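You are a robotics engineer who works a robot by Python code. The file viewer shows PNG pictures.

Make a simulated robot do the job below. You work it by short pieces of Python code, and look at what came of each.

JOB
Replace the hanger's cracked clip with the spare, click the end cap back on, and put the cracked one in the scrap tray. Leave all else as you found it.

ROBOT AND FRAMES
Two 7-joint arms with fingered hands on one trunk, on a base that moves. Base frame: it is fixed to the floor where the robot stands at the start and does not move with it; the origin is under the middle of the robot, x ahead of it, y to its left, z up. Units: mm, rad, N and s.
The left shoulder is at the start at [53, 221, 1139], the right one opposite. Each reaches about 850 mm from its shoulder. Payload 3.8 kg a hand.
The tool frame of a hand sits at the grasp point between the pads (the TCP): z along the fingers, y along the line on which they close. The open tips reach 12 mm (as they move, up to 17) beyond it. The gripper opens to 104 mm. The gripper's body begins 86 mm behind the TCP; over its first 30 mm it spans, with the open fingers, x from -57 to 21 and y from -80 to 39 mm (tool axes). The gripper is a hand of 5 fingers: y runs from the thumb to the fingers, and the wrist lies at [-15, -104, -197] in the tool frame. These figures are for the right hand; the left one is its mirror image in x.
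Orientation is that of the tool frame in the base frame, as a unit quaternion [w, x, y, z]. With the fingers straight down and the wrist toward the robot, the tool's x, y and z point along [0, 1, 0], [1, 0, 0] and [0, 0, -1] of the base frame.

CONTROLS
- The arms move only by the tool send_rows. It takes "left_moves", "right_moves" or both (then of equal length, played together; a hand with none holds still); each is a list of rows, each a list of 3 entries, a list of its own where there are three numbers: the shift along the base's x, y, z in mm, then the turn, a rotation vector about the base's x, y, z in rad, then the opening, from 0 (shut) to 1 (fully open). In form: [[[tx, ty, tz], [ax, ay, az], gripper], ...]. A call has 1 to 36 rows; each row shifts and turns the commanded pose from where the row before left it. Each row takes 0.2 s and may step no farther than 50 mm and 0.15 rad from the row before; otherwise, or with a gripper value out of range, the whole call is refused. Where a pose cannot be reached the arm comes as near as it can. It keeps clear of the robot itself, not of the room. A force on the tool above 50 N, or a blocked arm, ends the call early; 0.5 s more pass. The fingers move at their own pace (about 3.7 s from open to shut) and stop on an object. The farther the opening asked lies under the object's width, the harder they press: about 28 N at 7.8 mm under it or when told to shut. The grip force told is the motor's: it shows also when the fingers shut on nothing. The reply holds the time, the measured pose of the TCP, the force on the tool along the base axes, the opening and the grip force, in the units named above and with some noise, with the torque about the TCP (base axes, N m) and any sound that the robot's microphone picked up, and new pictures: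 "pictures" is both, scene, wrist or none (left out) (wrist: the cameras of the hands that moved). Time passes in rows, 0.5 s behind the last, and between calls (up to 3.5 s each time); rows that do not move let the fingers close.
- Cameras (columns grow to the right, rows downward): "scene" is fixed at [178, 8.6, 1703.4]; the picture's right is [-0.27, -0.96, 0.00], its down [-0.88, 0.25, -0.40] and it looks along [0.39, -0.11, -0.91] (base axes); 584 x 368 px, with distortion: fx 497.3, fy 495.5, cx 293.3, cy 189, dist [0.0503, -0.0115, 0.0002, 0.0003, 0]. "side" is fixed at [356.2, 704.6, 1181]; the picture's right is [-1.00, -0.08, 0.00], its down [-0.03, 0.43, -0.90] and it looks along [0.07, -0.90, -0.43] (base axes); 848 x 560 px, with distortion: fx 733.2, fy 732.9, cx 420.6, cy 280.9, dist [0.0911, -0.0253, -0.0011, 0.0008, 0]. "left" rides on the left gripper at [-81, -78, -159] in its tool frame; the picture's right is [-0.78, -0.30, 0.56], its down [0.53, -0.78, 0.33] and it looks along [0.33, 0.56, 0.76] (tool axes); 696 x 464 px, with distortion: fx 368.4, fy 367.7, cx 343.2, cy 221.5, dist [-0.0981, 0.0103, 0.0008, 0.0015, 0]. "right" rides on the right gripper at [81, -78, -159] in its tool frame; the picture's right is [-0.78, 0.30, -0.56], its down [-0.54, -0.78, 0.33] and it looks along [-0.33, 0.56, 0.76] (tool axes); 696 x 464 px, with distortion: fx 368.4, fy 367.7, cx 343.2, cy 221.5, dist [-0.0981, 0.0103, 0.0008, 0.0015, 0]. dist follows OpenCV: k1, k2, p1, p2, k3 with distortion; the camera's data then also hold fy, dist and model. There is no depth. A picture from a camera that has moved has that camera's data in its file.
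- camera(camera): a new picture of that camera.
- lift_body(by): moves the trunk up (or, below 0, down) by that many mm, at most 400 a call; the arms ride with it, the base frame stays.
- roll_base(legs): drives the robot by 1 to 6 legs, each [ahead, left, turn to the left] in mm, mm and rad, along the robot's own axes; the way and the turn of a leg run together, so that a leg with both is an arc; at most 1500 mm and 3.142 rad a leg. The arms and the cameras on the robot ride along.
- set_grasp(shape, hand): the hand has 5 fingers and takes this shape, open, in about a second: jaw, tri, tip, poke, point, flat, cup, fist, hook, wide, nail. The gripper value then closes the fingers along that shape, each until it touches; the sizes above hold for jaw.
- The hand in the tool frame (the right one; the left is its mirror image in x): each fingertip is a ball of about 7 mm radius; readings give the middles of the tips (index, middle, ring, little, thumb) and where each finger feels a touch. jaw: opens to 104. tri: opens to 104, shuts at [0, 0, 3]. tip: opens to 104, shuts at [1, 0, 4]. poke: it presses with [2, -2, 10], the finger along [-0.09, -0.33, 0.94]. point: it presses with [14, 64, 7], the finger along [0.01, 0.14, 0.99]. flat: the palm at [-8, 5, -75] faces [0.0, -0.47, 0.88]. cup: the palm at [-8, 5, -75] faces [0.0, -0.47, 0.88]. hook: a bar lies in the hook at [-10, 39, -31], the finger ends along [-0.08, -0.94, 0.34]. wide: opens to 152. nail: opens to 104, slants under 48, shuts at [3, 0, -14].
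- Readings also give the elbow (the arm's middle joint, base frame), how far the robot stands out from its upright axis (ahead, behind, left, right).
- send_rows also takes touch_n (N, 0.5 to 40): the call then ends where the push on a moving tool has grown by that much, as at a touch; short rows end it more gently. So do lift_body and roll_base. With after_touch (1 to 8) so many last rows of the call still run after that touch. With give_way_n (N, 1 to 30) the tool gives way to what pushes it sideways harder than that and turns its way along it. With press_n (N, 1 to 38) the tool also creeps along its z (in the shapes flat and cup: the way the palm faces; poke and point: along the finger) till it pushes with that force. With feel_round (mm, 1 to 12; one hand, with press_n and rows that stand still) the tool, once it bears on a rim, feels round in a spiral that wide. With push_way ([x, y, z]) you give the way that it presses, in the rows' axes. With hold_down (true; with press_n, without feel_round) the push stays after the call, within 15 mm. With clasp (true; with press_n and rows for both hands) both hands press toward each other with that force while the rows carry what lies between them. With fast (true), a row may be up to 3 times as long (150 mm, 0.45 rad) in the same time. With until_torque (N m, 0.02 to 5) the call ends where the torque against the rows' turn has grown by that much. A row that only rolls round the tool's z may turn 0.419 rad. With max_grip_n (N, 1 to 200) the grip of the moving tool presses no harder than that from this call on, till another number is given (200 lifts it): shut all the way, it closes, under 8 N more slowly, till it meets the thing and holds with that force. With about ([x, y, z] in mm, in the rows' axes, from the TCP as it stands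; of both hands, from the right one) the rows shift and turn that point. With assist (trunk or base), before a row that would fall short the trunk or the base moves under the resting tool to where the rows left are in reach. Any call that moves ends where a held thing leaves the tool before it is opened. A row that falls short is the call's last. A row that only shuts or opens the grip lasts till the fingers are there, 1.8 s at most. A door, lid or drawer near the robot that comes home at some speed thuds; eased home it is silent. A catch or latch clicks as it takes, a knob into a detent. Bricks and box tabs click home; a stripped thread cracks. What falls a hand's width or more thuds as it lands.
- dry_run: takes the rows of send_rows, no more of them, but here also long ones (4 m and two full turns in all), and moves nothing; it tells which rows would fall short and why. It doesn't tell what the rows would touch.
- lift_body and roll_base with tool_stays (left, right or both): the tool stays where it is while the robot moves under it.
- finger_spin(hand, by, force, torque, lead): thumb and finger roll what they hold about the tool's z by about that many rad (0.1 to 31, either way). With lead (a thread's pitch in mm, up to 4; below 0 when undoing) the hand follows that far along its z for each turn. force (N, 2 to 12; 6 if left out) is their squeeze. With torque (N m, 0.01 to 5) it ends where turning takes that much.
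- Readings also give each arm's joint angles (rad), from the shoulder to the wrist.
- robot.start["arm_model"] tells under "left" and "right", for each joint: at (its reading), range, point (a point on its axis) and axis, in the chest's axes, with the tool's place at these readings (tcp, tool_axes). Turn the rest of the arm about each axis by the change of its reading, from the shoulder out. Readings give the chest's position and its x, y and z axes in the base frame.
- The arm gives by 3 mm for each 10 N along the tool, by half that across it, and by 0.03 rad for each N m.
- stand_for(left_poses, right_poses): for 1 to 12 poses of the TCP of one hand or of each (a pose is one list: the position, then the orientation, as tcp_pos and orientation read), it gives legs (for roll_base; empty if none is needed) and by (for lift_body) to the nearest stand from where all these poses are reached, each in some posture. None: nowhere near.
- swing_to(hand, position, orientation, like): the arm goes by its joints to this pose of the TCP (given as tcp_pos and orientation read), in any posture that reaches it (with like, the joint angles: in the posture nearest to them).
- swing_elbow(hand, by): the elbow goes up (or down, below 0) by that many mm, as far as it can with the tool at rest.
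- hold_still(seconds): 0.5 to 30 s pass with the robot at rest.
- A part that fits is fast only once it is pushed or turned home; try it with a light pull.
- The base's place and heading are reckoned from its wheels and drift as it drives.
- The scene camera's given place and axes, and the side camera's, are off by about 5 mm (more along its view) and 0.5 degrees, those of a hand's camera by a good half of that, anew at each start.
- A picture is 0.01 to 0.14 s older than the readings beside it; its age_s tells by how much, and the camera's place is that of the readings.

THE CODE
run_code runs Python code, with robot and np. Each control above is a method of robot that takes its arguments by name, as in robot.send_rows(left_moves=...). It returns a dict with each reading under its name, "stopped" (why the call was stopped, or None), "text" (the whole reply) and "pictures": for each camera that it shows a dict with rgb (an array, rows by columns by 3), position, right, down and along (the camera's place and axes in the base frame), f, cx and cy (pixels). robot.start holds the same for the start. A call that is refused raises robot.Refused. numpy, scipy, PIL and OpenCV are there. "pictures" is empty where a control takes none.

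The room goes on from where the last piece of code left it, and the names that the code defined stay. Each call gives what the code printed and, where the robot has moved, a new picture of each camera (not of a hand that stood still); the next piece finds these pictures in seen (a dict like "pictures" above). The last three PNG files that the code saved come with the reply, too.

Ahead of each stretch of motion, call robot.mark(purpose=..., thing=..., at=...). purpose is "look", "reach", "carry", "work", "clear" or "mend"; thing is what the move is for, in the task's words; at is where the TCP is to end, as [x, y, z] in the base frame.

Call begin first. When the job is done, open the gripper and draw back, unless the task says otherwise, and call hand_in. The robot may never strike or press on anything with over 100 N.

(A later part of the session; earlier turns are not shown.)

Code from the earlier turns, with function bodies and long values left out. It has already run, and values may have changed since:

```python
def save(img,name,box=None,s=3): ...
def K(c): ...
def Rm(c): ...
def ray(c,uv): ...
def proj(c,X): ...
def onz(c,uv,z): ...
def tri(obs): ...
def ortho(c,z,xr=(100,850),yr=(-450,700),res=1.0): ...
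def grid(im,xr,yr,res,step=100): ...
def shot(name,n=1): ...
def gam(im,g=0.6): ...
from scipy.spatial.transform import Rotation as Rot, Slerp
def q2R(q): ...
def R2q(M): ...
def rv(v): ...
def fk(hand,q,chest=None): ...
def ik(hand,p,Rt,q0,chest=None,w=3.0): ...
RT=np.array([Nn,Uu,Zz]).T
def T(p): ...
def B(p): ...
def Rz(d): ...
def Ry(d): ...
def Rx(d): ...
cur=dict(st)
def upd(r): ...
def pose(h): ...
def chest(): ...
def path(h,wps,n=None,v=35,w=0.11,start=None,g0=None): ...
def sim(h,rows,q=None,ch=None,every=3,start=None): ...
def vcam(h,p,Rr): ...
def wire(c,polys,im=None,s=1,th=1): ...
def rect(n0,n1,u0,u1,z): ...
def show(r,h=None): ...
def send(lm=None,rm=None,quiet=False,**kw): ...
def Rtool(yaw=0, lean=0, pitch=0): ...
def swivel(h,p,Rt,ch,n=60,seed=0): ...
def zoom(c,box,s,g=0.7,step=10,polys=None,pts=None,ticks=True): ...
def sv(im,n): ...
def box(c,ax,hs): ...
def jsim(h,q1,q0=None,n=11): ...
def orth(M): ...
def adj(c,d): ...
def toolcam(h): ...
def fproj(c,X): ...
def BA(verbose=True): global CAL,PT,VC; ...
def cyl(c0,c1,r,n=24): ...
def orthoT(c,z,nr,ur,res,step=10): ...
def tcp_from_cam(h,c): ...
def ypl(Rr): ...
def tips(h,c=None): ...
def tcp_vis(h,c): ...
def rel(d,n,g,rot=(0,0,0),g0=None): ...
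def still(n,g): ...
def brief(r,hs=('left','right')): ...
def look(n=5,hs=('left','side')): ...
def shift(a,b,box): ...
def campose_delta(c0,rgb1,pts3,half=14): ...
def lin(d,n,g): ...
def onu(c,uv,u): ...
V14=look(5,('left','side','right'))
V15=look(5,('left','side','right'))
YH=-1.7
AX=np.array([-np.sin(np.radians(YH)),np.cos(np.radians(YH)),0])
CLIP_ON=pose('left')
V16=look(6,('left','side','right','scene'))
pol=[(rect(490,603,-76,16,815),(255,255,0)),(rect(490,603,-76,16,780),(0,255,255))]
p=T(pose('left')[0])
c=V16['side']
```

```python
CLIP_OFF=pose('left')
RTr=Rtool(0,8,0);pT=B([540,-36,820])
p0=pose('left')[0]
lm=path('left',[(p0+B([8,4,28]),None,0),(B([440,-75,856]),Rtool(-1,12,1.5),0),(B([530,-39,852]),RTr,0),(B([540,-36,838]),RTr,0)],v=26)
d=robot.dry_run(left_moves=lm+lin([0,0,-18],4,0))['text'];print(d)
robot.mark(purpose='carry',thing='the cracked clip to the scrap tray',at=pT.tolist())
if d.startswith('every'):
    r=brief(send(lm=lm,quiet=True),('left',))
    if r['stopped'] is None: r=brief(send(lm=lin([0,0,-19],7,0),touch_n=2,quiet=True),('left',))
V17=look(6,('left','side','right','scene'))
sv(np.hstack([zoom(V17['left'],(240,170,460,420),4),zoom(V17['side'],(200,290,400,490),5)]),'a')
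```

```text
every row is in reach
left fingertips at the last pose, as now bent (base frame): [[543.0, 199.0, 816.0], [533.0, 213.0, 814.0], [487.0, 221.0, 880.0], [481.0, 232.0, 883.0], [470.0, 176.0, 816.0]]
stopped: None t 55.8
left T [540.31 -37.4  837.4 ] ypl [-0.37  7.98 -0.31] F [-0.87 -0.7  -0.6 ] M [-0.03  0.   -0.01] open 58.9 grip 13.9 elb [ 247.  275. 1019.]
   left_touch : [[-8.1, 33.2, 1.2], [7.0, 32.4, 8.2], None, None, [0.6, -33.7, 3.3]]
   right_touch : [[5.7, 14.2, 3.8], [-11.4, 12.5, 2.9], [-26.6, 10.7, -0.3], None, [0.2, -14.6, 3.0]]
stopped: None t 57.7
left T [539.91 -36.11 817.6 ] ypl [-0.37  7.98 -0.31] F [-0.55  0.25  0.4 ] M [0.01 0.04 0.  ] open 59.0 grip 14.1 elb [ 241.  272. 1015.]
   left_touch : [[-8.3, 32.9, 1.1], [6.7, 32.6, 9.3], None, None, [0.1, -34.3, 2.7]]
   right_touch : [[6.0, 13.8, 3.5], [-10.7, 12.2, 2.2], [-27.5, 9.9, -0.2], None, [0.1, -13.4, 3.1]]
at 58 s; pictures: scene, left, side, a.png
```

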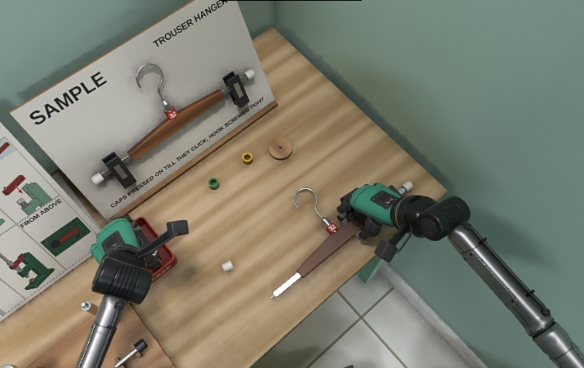

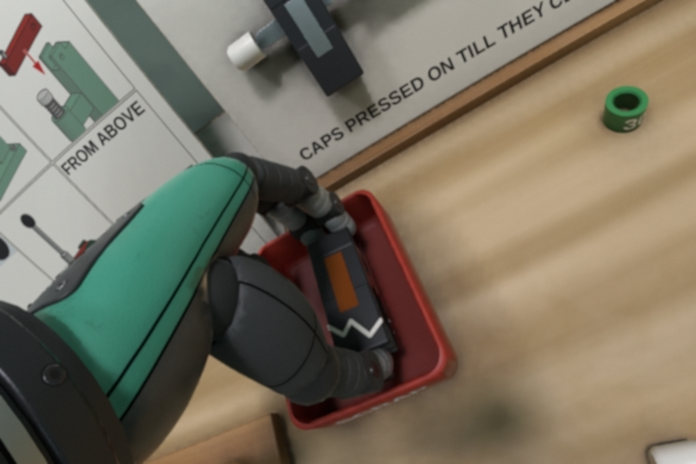

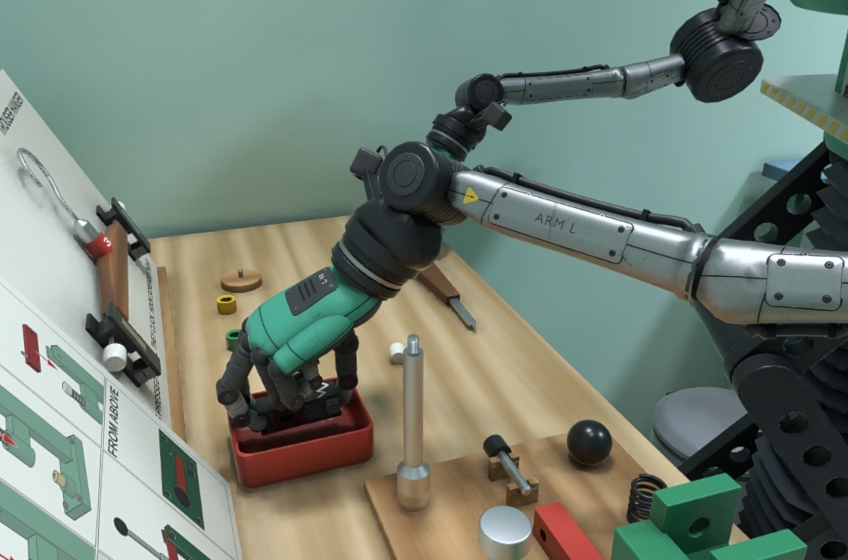

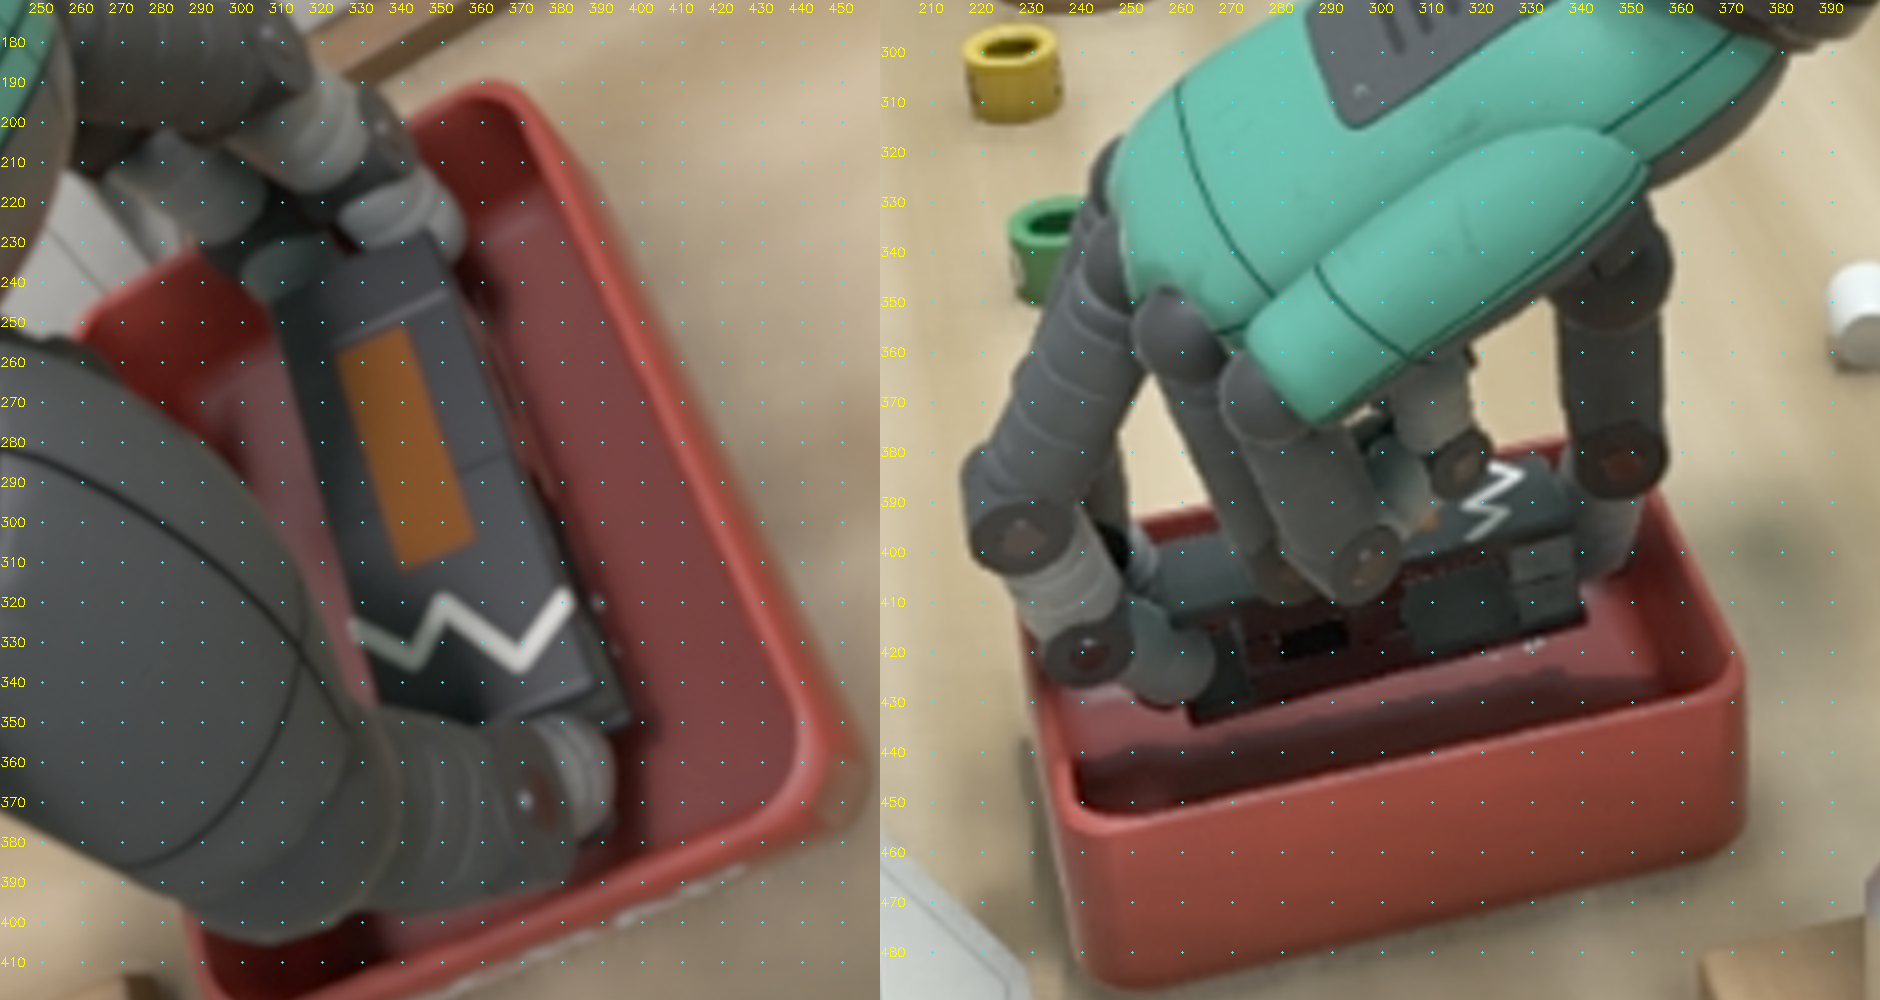

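```python
robot.mark(purpose='clear',thing='the cracked clip in the scrap tray',at=B([538,-36,850]).tolist())
r=brief(send(lm=lin([-1.5,0,0],1,0.58)+lin([-1,0,1],1,0.65)+still(2,0.72),quiet=True),('left',))
if not r.get('left_touch') or all(t is None for t in r['left_touch']):
    r=brief(send(lm=rel([0,0,35],3,0.74),quiet=True),('left',))
```

```text
stopped: None t 59.4
left T [537.06 -36.56 819.5 ] ypl [-0.14  7.89  0.03] F [-0.33  0.48  1.7 ] M [ 0.   -0.09 -0.01] open 73.2 grip 0.1 elb [ 238.  274. 1015.]
   left_mean force : [-0.07, -0.18, 1.31]
   left_touch : [None, [8.5, 51.9, 3.0], None, None, [-2.5, -51.8, 4.9]]
   right_mean force : [0.15, 0.33, 0.38]
   right_touch : [[4.5, 14.5, 3.2], [-9.9, 12.5, 3.5], [-28.1, 10.5, 1.5], None, [-1.0, -13.5, 3.1]]
at 59 s; pictures: scene, left, side
```

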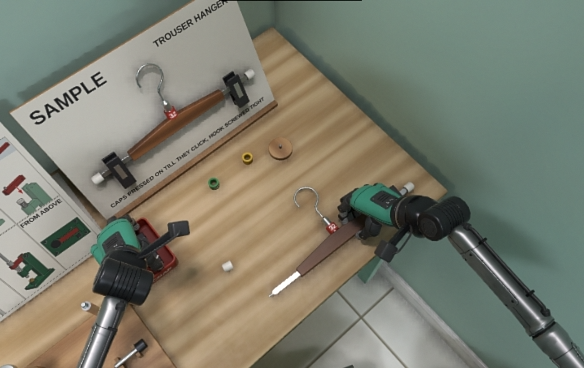

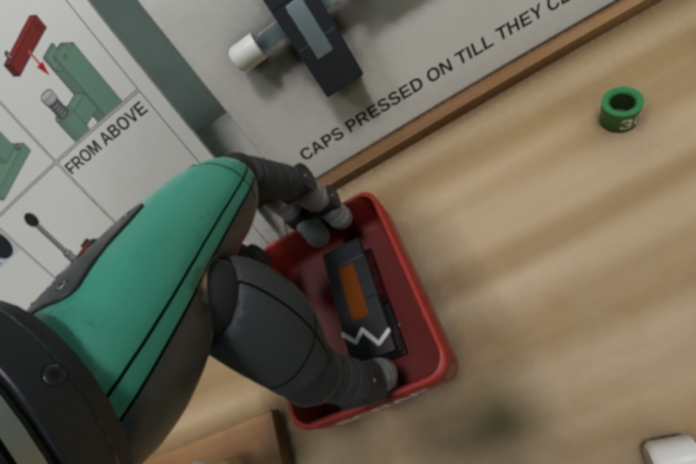

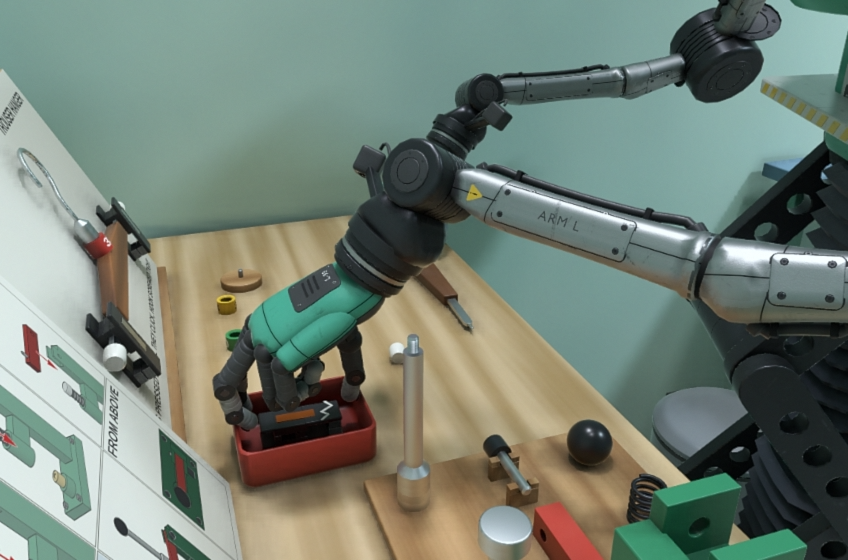

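```python
print(cur['left_joint angles'])
RS=Rtool(-67.6,17,3);pS=B([536.6,321.3,795.5])
def seg_box(a,b,lo,hi):
    X=np.linspace(a,b,40);return np.min(np.linalg.norm(np.maximum(np.maximum(lo-X,X-hi),0),axis=1))
OB={'col':(np.array([415,314,780.]),np.array([466,356,993.])),'head':(np.array([320,310,780.]),np.array([420,360,950.])),'rod':(np.array([468,73,780.]),np.array([482,87,932.])),'ram':(np.array([461,210,780.]),np.array([491,240,898.]))}
def clear(q,h='left'):
    p,Rr,pts=fk(h,q,chest());P_=T(pts);t=lambda v:T(p+Rr@np.array(v,float))
    segs={'upper':(P_[1],P_[3],50),'elbow':(P_[3],P_[3],68),'fore1':(P_[3],P_[4],45),'fore':(P_[4],P_[5],33),'wrist':(P_[5],t([15,-60,-138]),42),'cam':(t([-85,-84,-168]),t([0,-75,-160]),20),
      'palmA':(t([-5,-45,-120]),t([-3,20,-75]),20),'palmB':(t([40,-45,-120]),t([42,15,-75]),18),'thumb':(t([0,-42,-90]),t([0,-52,0]),15),'fing':(t([3,60,-35]),t([3,50,0]),19),'kn':(t([45,15,-70]),t([42,5,-32]),10)}
    out=[]
    for s,(a,b,rad) in segs.items():
        for o,(lo,hi) in OB.items(): out.append((seg_box(a,b,lo,hi)-rad,s,o))
        X=np.linspace(a,b,10);dd=np.where(X[:,2]<1100,(604+(X[:,2]-780)*.567-X[:,0])*.87,999);out.append((dd.min()-rad,s,'board'))
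    out.sort();return [(round(a),b,c) for a,b,c in out[:3]]
def family(p,Rr,q0,n=12,step=.18):
    q,e=ik('left',p,Rr,np.array(q0,float),chest());out=[q]
    for sg in(1,-1):
        qq=q.copy();prev=None
        for i in range(n):
            J=[]
            a,b,_=fk('left',qq,chest())
            for j in range(7):
                d=np.zeros(7);d[j]=1e-4;a2,b2,_=fk('left',qq+d,chest());J.append(np.r_[a2-a,300*Rot.from_matrix(b2@b.T).as_rotvec()]/1e-4)
            v=np.linalg.svd(np.array(J).T)[2][-1]
            v=v*sg*np.sign(v[1]) if prev is None else v*np.sign(v@prev)
            prev=v;qq,e=ik('left',p,Rr,qq+step*2*v,chest())
            if e>.5: break
            out=out+[qq] if sg>0 else [qq]+out
    for qq in out: print(qq,T(fk('left',qq,chest())[2][3]).round(),clear(qq))
    return out
print('grasp');f1=family(pS,RS,[0.2,1.1,-0.5,0.9,2.4,-1.2,-1.5],7)
print('hover');f2=family(pS+B([25,15,130]),RS,[0.2,1.1,-0.5,1.2,2.4,-1.2,-1.5],7)
```

```text
[0.264, 0.506, -0.557, 1.724, 0.056, -1.197, 1.112]
grasp
[ 0.48  0.47  0.95  0.81  0.54 -1.81 -1.61] [ 287.  282. 1047.] [(-26, 'fore', 'col'), (-1, 'fore1', 'col'), (9, 'fore1', 'head')]
[ 0.39  0.54  0.76  0.81  0.8  -1.75 -1.53] [ 275.  303. 1048.] [(-11, 'fore', 'col'), (9, 'fore1', 'col'), (9, 'fore1', 'head')]
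[ 0.31  0.63  0.56  0.81  1.06 -1.67 -1.48] [ 265.  326. 1053.] [(6, 'fore', 'col'), (16, 'fore1', 'head'), (18, 'cam', 'col')]
[ 0.24  0.73  0.35  0.81  1.31 -1.58 -1.44] [ 260.  347. 1065.] [(18, 'cam', 'col'), (22, 'fore', 'col'), (24, 'palmB', 'board')]
[ 0.21  0.84  0.14  0.81  1.56 -1.48 -1.42] [ 259.  367. 1080.] [(18, 'cam', 'col'), (24, 'palmB', 'board'), (24, 'kn', 'board')]
[ 0.2   0.94 -0.09  0.81  1.79 -1.39 -1.43] [ 262.  382. 1098.] [(18, 'cam', 'col'), (24, 'palmB', 'board'), (24, 'kn', 'board')]
[ 0.24  1.04 -0.33  0.81  2.02 -1.31 -1.46] [ 268.  392. 1117.] [(18, 'cam', 'col'), (24, 'palmB', 'board'), (24, 'kn', 'board')]
[ 0.32  1.11 -0.59  0.81  2.22 -1.24 -1.5 ] [ 276.  397. 1134.] [(18, 'cam', 'col'), (24, 'palmB', 'board'), (24, 'kn', 'board')]
[ 0.44  1.17 -0.86  0.81  2.4  -1.19 -1.55] [ 284.  399. 1148.] [(18, 'cam', 'col'), (24, 'palmB', 'board'), (24, 'kn', 'board')]
[ 0.58  1.2  -1.14  0.81  2.57 -1.16 -1.6 ] [ 292.  399. 1160.] [(18, 'cam', 'col'), (24, 'palmB', 'board'), (24, 'kn', 'board')]
[ 0.74  1.22 -1.41  0.81  2.72 -1.13 -1.65] [ 300.  397. 1171.] [(18, 'cam', 'col'), (24, 'palmB', 'board'), (24, 'kn', 'board')]
[ 0.88  1.22 -1.64  0.81  2.84 -1.12 -1.7 ] [ 307.  394. 1178.] [(18, 'cam', 'col'), (24, 'palmB', 'board'), (24, 'kn', 'board')]
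[ 0.88  1.22 -1.64  0.81  2.84 -1.12 -1.7 ] [ 307.  394. 1178.] [(18, 'cam', 'col'), (24, 'palmB', 'board'), (24, 'kn', 'board')]
[ 0.88  1.22 -1.64  0.81  2.84 -1.12 -1.7 ] [ 307.  394. 1178.] [(18, 'cam', 'col'), (24, 'palmB', 'board'), (24, 'kn', 'board')]
[ 0.88  1.22 -1.64  0.81  2.84 -1.12 -1.7 ] [ 307.  394. 1178.] [(18, 'cam', 'col'), (24, 'palmB', 'board'), (24, 'kn', 'board')]
hover
[ 0.46  0.64  0.73  1.02  0.89 -1.99 -1.3 ] [ 292.  319. 1071.] [(31, 'fore1', 'col'), (43, 'fore', 'col'), (56, 'elbow', 'head')]
[ 0.46  0.64  0.73  1.02  0.89 -1.99 -1.3 ] [ 292.  319. 1071.] [(31, 'fore1', 'col'), (43, 'fore', 'col'), (56, 'elbow', 'head')]
[ 0.36  0.74  0.58  1.02  1.13 -1.89 -1.23] [ 279.  346. 1079.] [(48, 'fore1', 'col'), (59, 'fore', 'col'), (65, 'thumb', 'col')]
[ 0.26  0.86  0.42  1.02  1.38 -1.77 -1.19] [ 268.  373. 1095.] [(65, 'thumb', 'col'), (67, 'palmB', 'board'), (67, 'kn', 'board')]
[ 0.19  1.    0.24  1.02  1.63 -1.65 -1.19] [ 262.  397. 1118.] [(65, 'thumb', 'col'), (67, 'palmB', 'board'), (67, 'kn', 'board')]
[ 0.15  1.13  0.05  1.02  1.86 -1.53 -1.21] [ 261.  415. 1146.] [(65, 'thumb', 'col'), (67, 'palmB', 'board'), (67, 'kn', 'board')]
[ 0.16  1.25 -0.17  1.02  2.07 -1.42 -1.25] [ 264.  426. 1174.] [(65, 'thumb', 'col'), (67, 'palmB', 'board'), (67, 'kn', 'board')]
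[ 0.27  1.34 -0.42  1.02  2.25 -1.35 -1.3 ] [ 269.  430. 1196.] [(65, 'thumb', 'col'), (67, 'palmB', 'board'), (67, 'kn', 'board')]
[ 0.44  1.4  -0.69  1.02  2.36 -1.31 -1.34] [ 274.  431. 1210.] [(65, 'thumb', 'col'), (67, 'palmB', 'board'), (67, 'kn', 'board')]
[ 0.64  1.43 -0.97  1.02  2.45 -1.29 -1.37] [ 277.  431. 1220.] [(65, 'thumb', 'col'), (67, 'palmB', 'board'), (67, 'kn', 'board')]
[ 0.86  1.44 -1.24  1.02  2.51 -1.27 -1.39] [ 280.  430. 1228.] [(65, 'thumb', 'col'), (67, 'palmB', 'board'), (67, 'kn', 'board')]
[ 1.09  1.45 -1.52  1.02  2.57 -1.25 -1.41] [ 283.  429. 1234.] [(65, 'thumb', 'col'), (67, 'palmB', 'board'), (67, 'kn', 'board')]
[ 1.32  1.45 -1.79  1.02  2.62 -1.24 -1.44] [ 286.  427. 1240.] [(65, 'thumb', 'col'), (67, 'palmB', 'board'), (67, 'kn', 'board')]
[ 1.54  1.43 -2.06  1.02  2.69 -1.23 -1.46] [ 289.  425. 1247.] [(65, 'thumb', 'col'), (67, 'palmB', 'board'), (67, 'kn', 'board')]
[ 1.75  1.41 -2.34  1.02  2.76 -1.21 -1.5 ] [ 294.  422. 1254.] [(65, 'thumb', 'col'), (67, 'palmB', 'board'), (67, 'kn', 'board')]
at 59 s; pictures: none, as the robot has not moved
```

```python
print('press head',onu(VC['L1'],(393,462),335))
p0=pose('left')[0]
wp=[(p0+B([0,0,30]),None,0.62),(B([548,-30,950]),Rtool(-8,6,3),0.75),(B([575,90,1040]),Rtool(-30,8,8),0.85),(B([590,270,1030]),Rtool(-58,14,6),0.85)]
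lm=lin([0,0,3],1,0.64)+path('left',wp,start=(p0+[0,0,3],pose('left')[1]),g0=0.64,v=34)
lmB=path('left',[(B([575,328,960]),Rtool(-66,17,3),.85),(pS+B([14,6,70]),RS,.85)],start=wp[-1][:2],v=26)
def sim2(rows,q=None,start=None):
    p,Rr=start or pose('left');q=np.array(cur['left_joint angles'] if q is None else q)
    for i,r_ in enumerate(rows):
        p=p+r_[0];Rr=rv(r_[1])@Rr;q,e=ik('left',p,Rr,q,chest())
        if i%2==0 or i==len(rows)-1: print(i,'e%.1f'%e,q,T(fk('left',q,chest())[2][3]).round(),T(p).round(),clear(q)[:2])
sim2(lm+lmB)
print(robot.dry_run(left_moves=lm+lmB+lin([-14,-6,-70],3,.85))['text'])
```

```text
press head [383.19 335.   931.3 ]
0 e0.0 [ 0.27  0.51 -0.56  1.73  0.05 -1.21  1.11] [ 241.  274. 1014.] [537. -37. 822.] [(17, 'fing', 'board'), (36, 'palmB', 'rod')]
2 e0.0 [ 0.29  0.53 -0.54  1.81  0.09 -1.29  1.09] [ 248.  277. 1019.] [537. -37. 856.] [(33, 'fing', 'board'), (37, 'elbow', 'head')]
4 e0.0 [ 0.36  0.59 -0.5   1.94  0.2  -1.4   0.98] [ 268.  286. 1035.] [545. -34. 924.] [(34, 'elbow', 'head'), (52, 'upper', 'head')]
6 e0.0 [ 0.38  0.69 -0.4   2.03  0.38 -1.4   0.83] [ 279.  310. 1055.] [552. -15. 979.] [(44, 'elbow', 'head'), (62, 'upper', 'head')]
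8 e0.0 [ 0.27  0.87 -0.15  2.09  0.71 -1.29  0.59] [ 270.  363. 1086.] [ 566.   42. 1026.] [(77, 'elbow', 'head'), (81, 'thumb', 'rod')]
10 e0.0 [ 0.08  0.95  0.15  2.02  1.04 -1.19  0.23] [ 245.  395. 1099.] [ 577.  104. 1040.] [(97, 'fing', 'board'), (103, 'elbow', 'head')]
12 e0.0 [ 0.03  0.95  0.33  1.83  1.34 -1.27 -0.19] [ 237.  402. 1102.] [ 585.  166. 1039.] [(94, 'fing', 'board'), (110, 'elbow', 'head')]
14 e0.0 [ 0.08  0.98  0.39  1.56  1.55 -1.44 -0.56] [ 246.  405. 1113.] [ 589.  234. 1035.] [(90, 'thumb', 'col'), (93, 'fing', 'board')]
16 e0.0 [ 0.14  1.02  0.37  1.4   1.62 -1.54 -0.74] [ 256.  406. 1124.] [ 590.  270. 1030.] [(86, 'thumb', 'col'), (93, 'fing', 'board')]
18 e0.0 [ 0.15  1.03  0.35  1.3   1.64 -1.58 -0.84] [ 258.  406. 1127.] [ 587.  291. 1014.] [(81, 'thumb', 'col'), (88, 'fing', 'board')]
20 e0.0 [ 0.22  1.03  0.27  1.12  1.64 -1.65 -1.03] [ 266.  402. 1129.] [580. 322. 977.] [(76, 'thumb', 'col'), (78, 'kn', 'board')]
22 e0.0 [ 0.21  1.    0.24  1.04  1.63 -1.64 -1.14] [ 265.  397. 1121.] [568. 331. 937.] [(67, 'palmB', 'board'), (67, 'kn', 'board')]
24 e0.0 [ 0.17  0.95  0.23  0.99  1.61 -1.59 -1.23] [ 258.  391. 1106.] [557. 331. 890.] [(54, 'palmB', 'board'), (54, 'kn', 'board')]
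26 e0.0 [ 0.16  0.92  0.21  0.97  1.59 -1.56 -1.28] [ 256.  386. 1098.] [551. 327. 866.] [(47, 'palmB', 'board'), (47, 'kn', 'board')]
every row is in reach
left fingertips at the last pose, as now bent (base frame): [[380.0, 479.0, 796.0], [390.0, 493.0, 791.0], [373.0, 553.0, 841.0], [382.0, 564.0, 844.0], [320.0, 545.0, 790.0]]
at 60 s; pictures: scene, side
```

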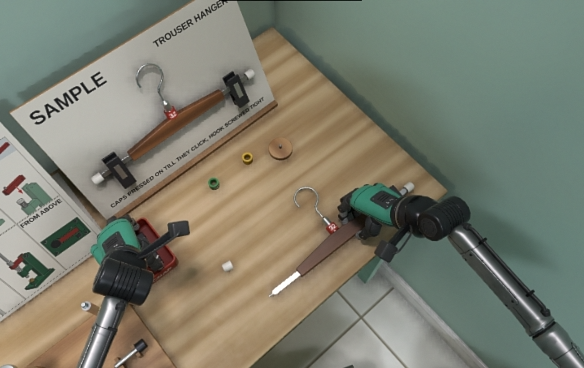

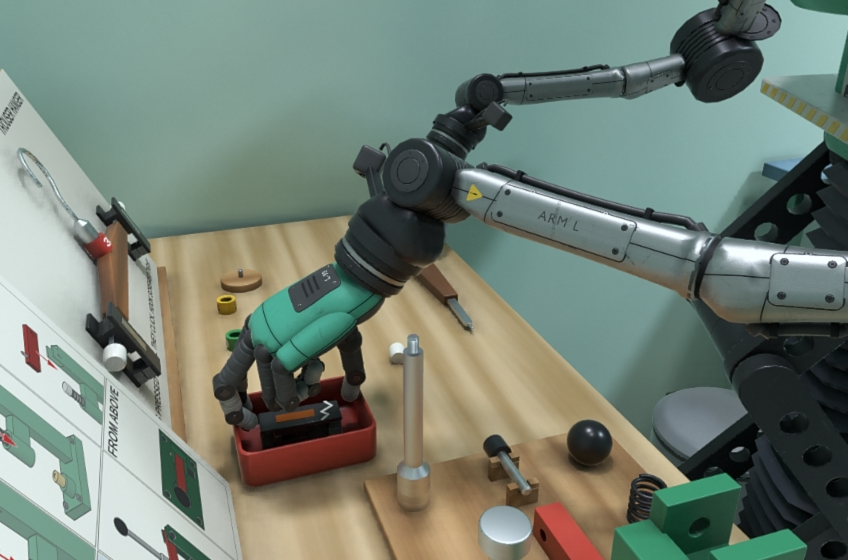

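```python
p0=pose('left')[0]
wp=[(p0+B([0,0,30]),None,0.63),(B([548,-30,950]),Rtool(-8,6,3),0.75),(B([575,90,1025]),Rtool(-30,8,8),0.82),(B([588,260,1010]),Rtool(-58,14,6),0.82),(B([566,328,925]),RS,0.82)]
lm=lin([0,0,2],1,0.64)+path('left',wp,start=(p0+[0,0,2],pose('left')[1]),g0=0.64,v=32)
robot.mark(purpose='reach',thing='the spare clip',at=pS.tolist())
r=brief(send(lm=lm,quiet=True));print(cur['left_joint angles'],clear(np.array(cur['left_joint angles'])))
V18=look(6,('left','side','right','scene'))
sv(zoom(V18['left'],(280,190,480,420),4,polys=[(box(B([536.6,321.3,790]),RT@Rz(112.4),np.array([33.5,12.5,10])),(255,0,0))]),'a')
```

```text
stopped: None t 64.2
left T [565.68 328.15 923.4 ] ypl [-67.66  17.31   2.9 ] F [-0.72  0.11  0.3 ] M [0.03 0.02 0.01] open 86.2 grip 0.1 elb [ 265.  402. 1132.]
right T [ 321.36 -357.16  794.1 ] ypl [ -0.74 -12.88   1.91] F [ 1.21 -0.01  0.6 ] M [-0.01 -0.    0.01] open 17.4 grip 27.9 elb [-112. -360. 1018.]
   right_touch : [[6.8, 14.4, 3.7], [-9.9, 12.5, 3.7], [-26.6, 9.9, -0.5], [-41.2, 7.0, -11.5], [0.0, -13.5, 3.3]]
[0.192, 1.066, 0.105, 1.018, 1.758, -1.571, -1.185] [(62, 'palmB', 'board'), (62, 'kn', 'board'), (66, 'thumb', 'col')]
at 64 s; pictures: scene, left, side, a.png
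```

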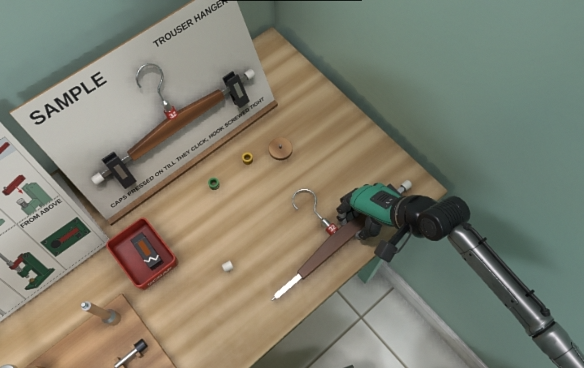

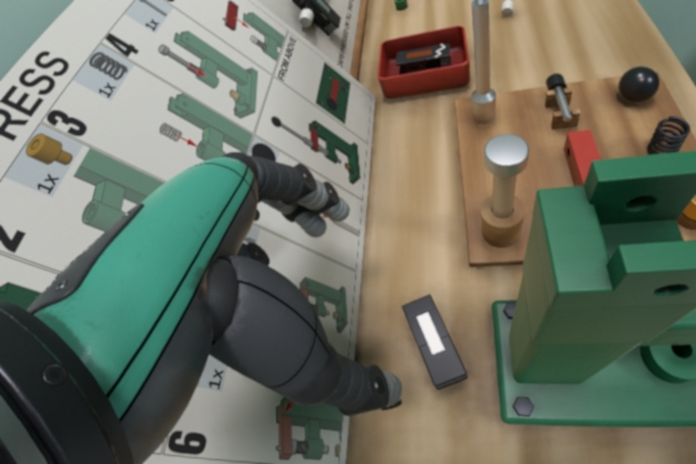

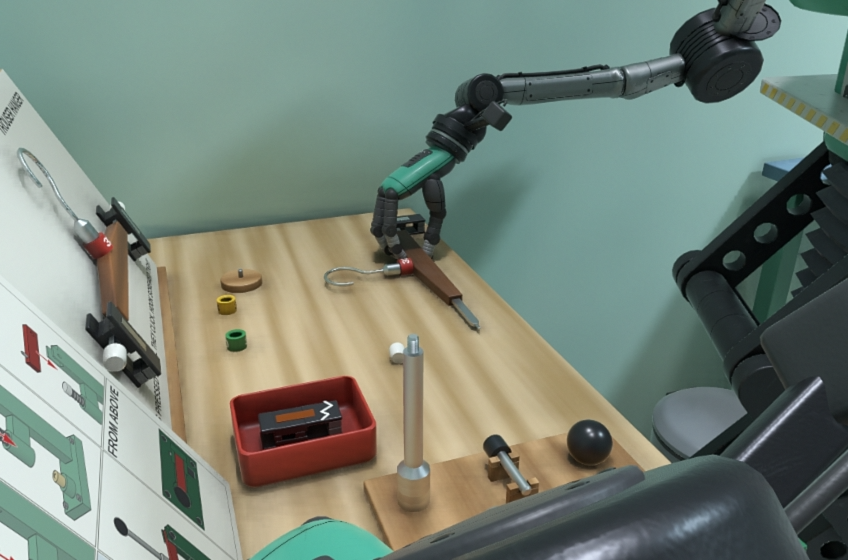

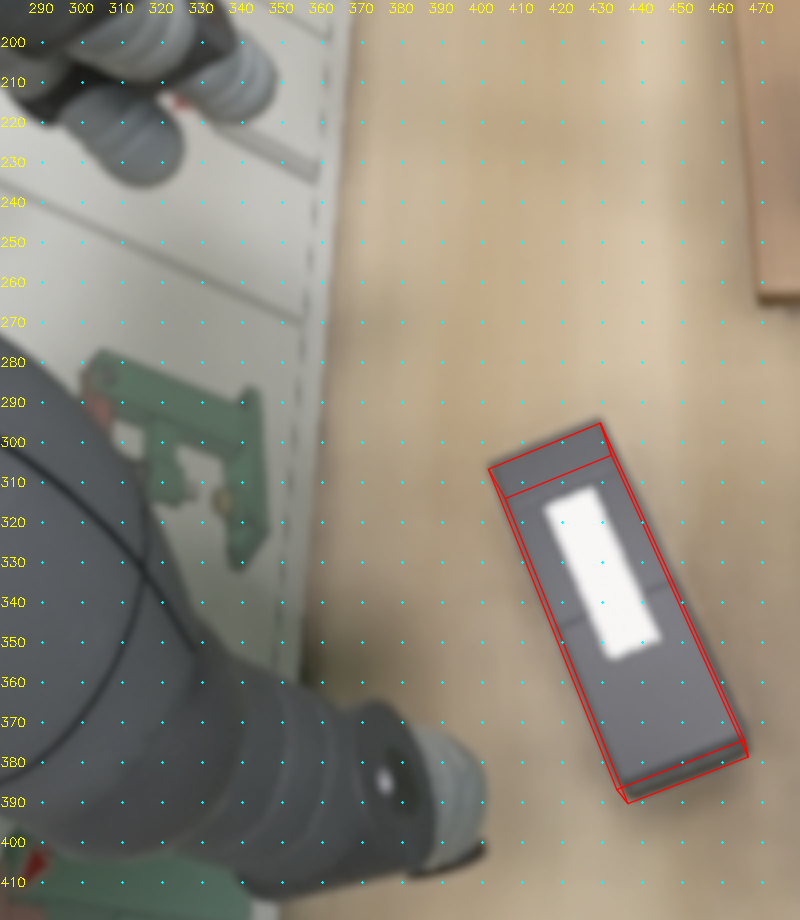

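```python
c=V18['left'];pv,Rv=tcp_vis('left',c)
cs=np.array([T(onz(c,p,800)) for p in[(429.8,294.2),(401.5,306),(435,386.5),(466,373)]]);print(cs,cs.mean(0),T(pv))
dv=(cs[0]+cs[1]-cs[2]-cs[3]);print(np.degrees(np.arctan2(dv[1],dv[0])))
print('column',[T(onz(c,p,992)) for p in[(592,161),(600,181),(612,246),(624,277)]],[T(onz(c,p,792)) for p in[(514,381),(583,382)]])
tgt=cs.mean(0)+Rz(-67.6)@np.array([0.5,0.6,0]);tgt[2]=795.6
d=tgt-(T(pv)+T(pose('left')[0]))/2;print(d)
p0,R0_=pose('left')
lm=path('left',[(p0+B(d+[8,3,65]),None,.82),(p0+B(d+[0,0,30]),None,.82)],v=18)
r=brief(send(lm=lm,quiet=True),('left',));print(cur['left_joint angles'],clear(np.array(cur['left_joint angles'])))
V19=look(6,('left','side','right'))
sv(zoom(V19['left'],(280,190,480,420),4,polys=[(box(B([536.5,320.9,790]),RT@Rz(112.4),np.array([33.5,12.5,10])),(255,0,0))]),'a')
print(shift(V18['right']['rgb'],V19['right']['rgb'],(62,148,115,205)))
```

```text
[[537.63 284.61 800.  ]
 [561.03 294.39 800.  ]
 [534.45 356.72 800.  ]
 [511.94 346.46 800.  ]] [536.27 320.55 800.  ] [565.5  327.83 923.72]
-67.17191131284365
column [array([463.95, 314.37, 992.  ]), array([463.58, 322.31, 992.  ]), array([465.7 , 344.32, 992.  ]), array([464.93, 353.51, 992.  ])] [array([478.57, 350.13, 792.  ]), array([432.45, 350.37, 792.  ])]
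[ -28.58   -7.68 -127.96]
stopped: None t 66.3
left T [538.2 321.3 826.7] ypl [-67.67  17.21   2.95] F [ 0.1  -0.27 -1.1 ] M [-0.    0.01  0.  ] open 86.2 grip 0.1 elb [ 248.  391. 1096.]
   right_touch : [[6.9, 13.7, 4.4], [-9.8, 11.5, 3.5], [-27.7, 10.5, 0.6], [-42.2, 8.4, -11.7], [0.3, -13.4, 3.1]]
[0.12, 0.935, 0.087, 0.939, 1.702, -1.456, -1.335] [(21, 'cam', 'col'), (37, 'thumb', 'col'), (38, 'palmB', 'board')]
[ 0.19 -0.28  1.  ]
at 66 s; pictures: scene, left, side, a.png
```

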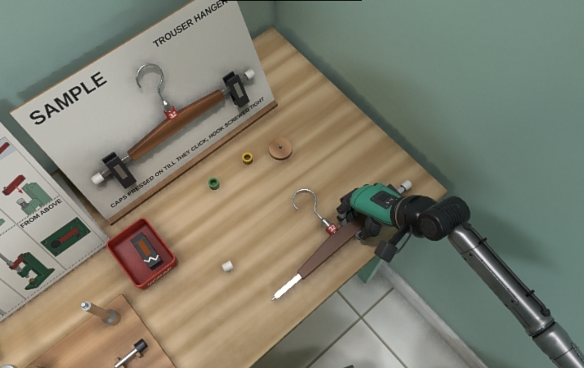

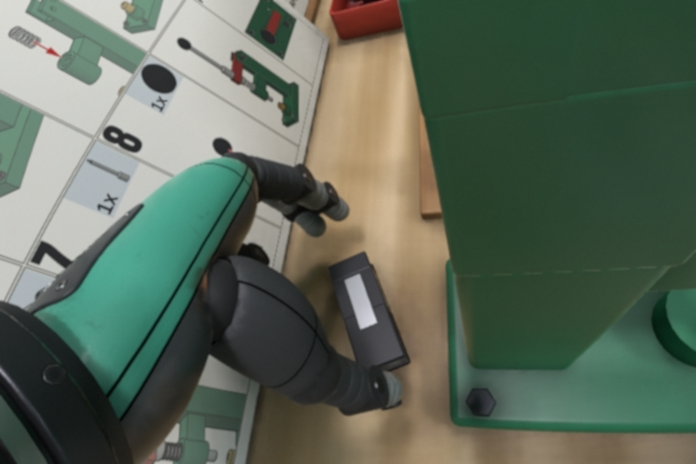

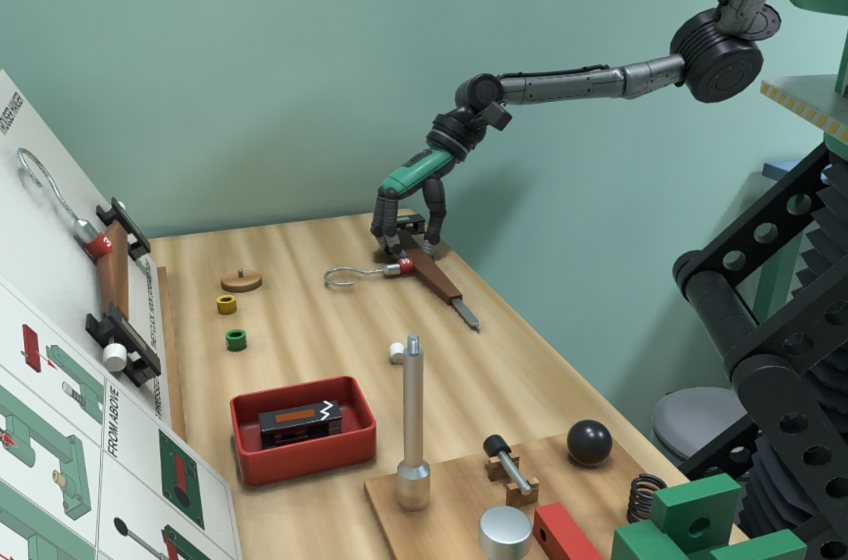

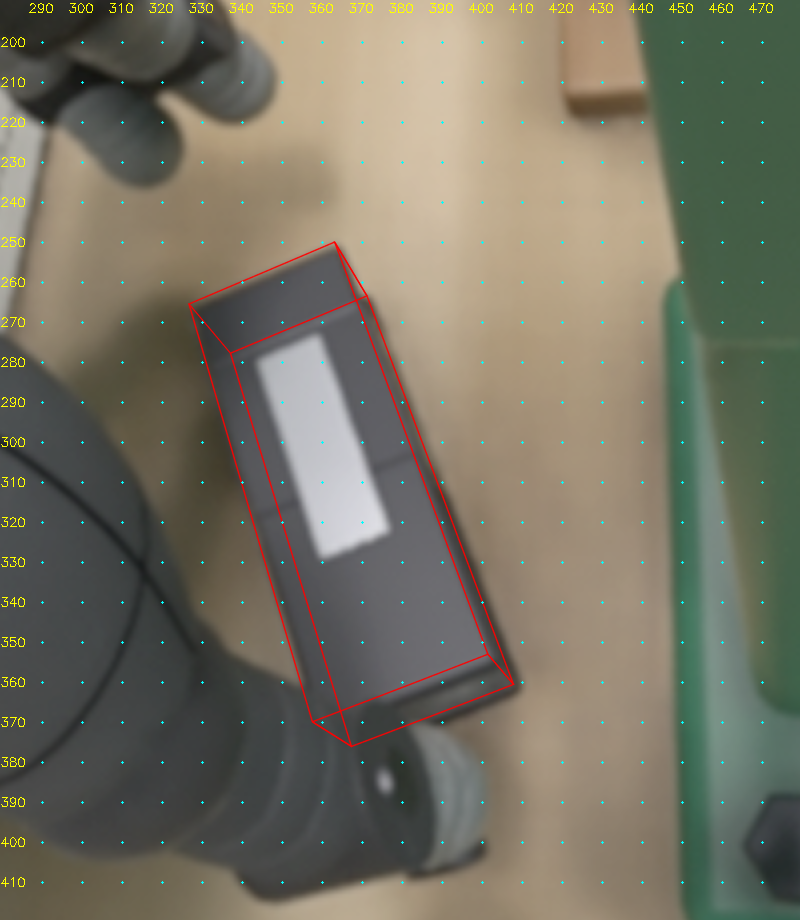

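```python
pv,Rv=tcp_vis('left',V19['left']);print(T(pv))
d=tgt+[-0.2,0.4,0]-(T(pv)+T(pose('left')[0]))/2;print(d)
r=brief(send(lm=rel(d,6,0.8),touch_n=3,quiet=True),('left',));print(clear(np.array(cur['left_joint angles'])));print(T(tips('left')))
if r['stopped'] is None and not r.get('left_touch'):
    r=brief(send(lm=still(1,0.7)+still(3,0.0),max_grip_n=14,quiet=True),('left',));print(cur['left_fingertips'])
V20=look(6,('left','right'))
sv(np.hstack([zoom(V20['left'],(280,190,450,400),4),zoom(V15['left'],(280,190,450,400),4)]),'a')
```

```text
[536.42 321.42 825.27]
[ -0.5   -0.65 -30.38]
stopped: None t 68.1
left T [535.9  319.17 795.9 ] ypl [-67.67  17.21   2.95] F [-0.47  0.66 -1.  ] M [-0.01 -0.04  0.02] open 83.9 grip 0.2 elb [ 261.  372. 1090.]
   right_touch : [[9.5, 14.4, 3.7], [-12.0, 12.1, 5.3], [-26.0, 9.9, 0.0], [-41.6, 7.8, -13.4], [0.6, -14.1, 2.3]]
[(18, 'cam', 'col'), (23, 'palmB', 'board'), (24, 'kn', 'board')]
[[546.17 270.15 797.19]
 [562.32 277.32 791.69]
 [569.06 343.42 840.88]
 [580.65 349.21 844.06]
 [515.78 364.82 790.46]]
stopped: None t 70.5
left T [535.95 319.03 796.2 ] ypl [-67.67  17.21   2.95] F [-0.13 -0.27  1.2 ] M [ 0.03 -0.01  0.01] open 59.1 grip 14.2 elb [ 261.  372. 1090.]
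   left_mean force : [0.03, -0.11, 0.1]
   left_touch : [[-9.0, 35.2, 1.6], [7.1, 35.2, 6.9], None, None, [0.6, -32.2, 3.4]]
   right_mean force : [0.22, 0.44, 0.2]
   right_touch : [[9.1, 12.4, 3.8], [-12.6, 11.7, 5.0], [-25.7, 10.1, 0.2], [-41.6, 8.5, -13.1], [0.5, -15.3, 3.2]]
[[-8.7, 38.8, 3.9], [8.3, 36.9, 3.6], [24.0, -6.8, -62.8], [36.1, -7.3, -68.8], [0.7, -37.1, 2.7]]
at 71 s; pictures: scene, left, side, a.png
```

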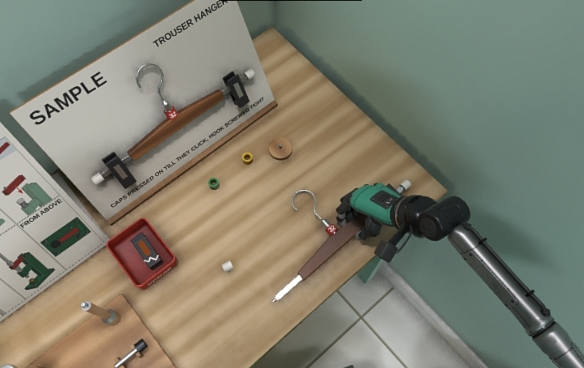

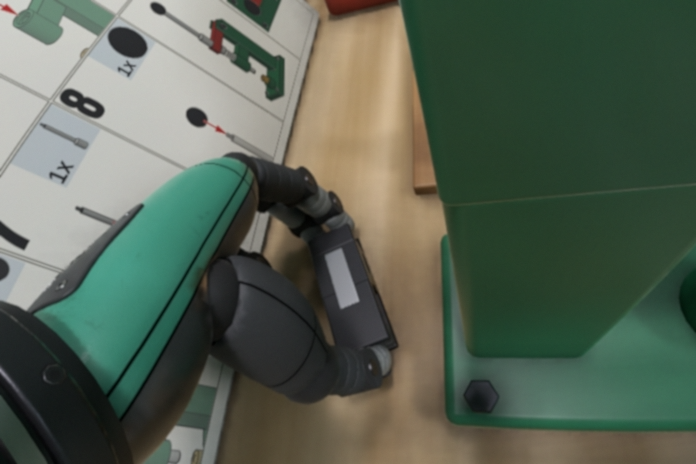

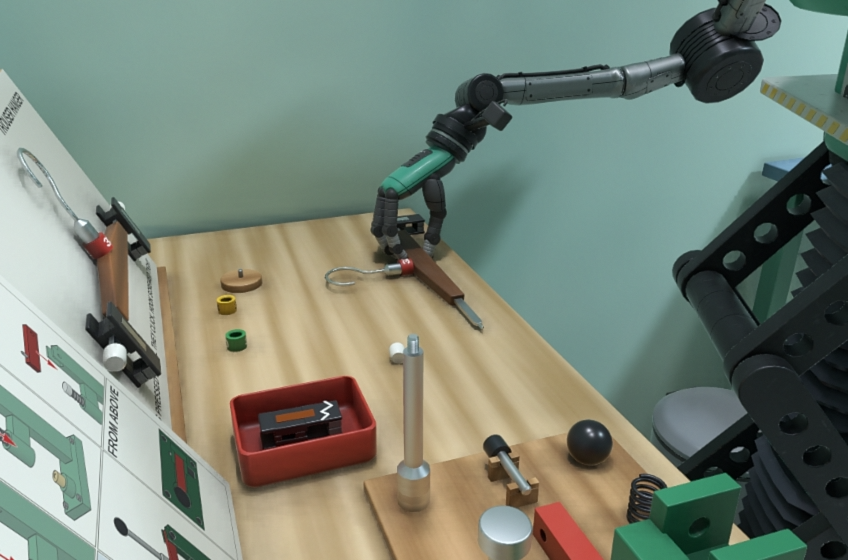

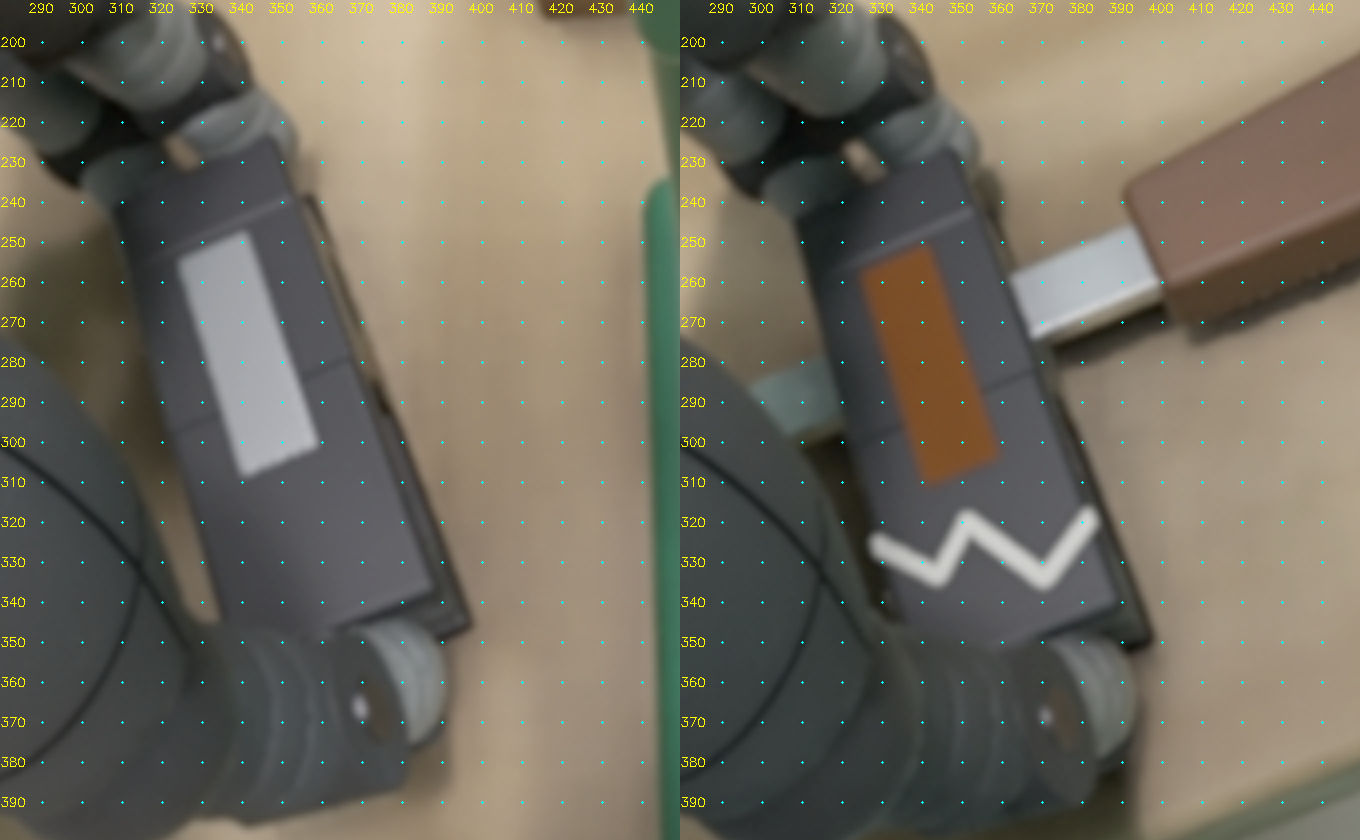

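```python
V20.update(look(8,('side','scene')))
sv(np.hstack([zoom(V20['side'],(425,275,495,340),13),zoom(V20['scene'],(265,260,315,310),17)[:845]]),'a')
sv(np.vstack([zoom(V20['right'],(0,100,400,360),3,step=20)[:600],zoom(V15['right'],(0,100,400,360),3,step=20)[:600]]),'b')
sv(np.hstack([zoom(V20['side'],(315,200,435,295),7),zoom(V15['side'],(315,200,435,295),7)]),'c')
```

```text
at 71 s; pictures: a.png, b.png, c.png
```

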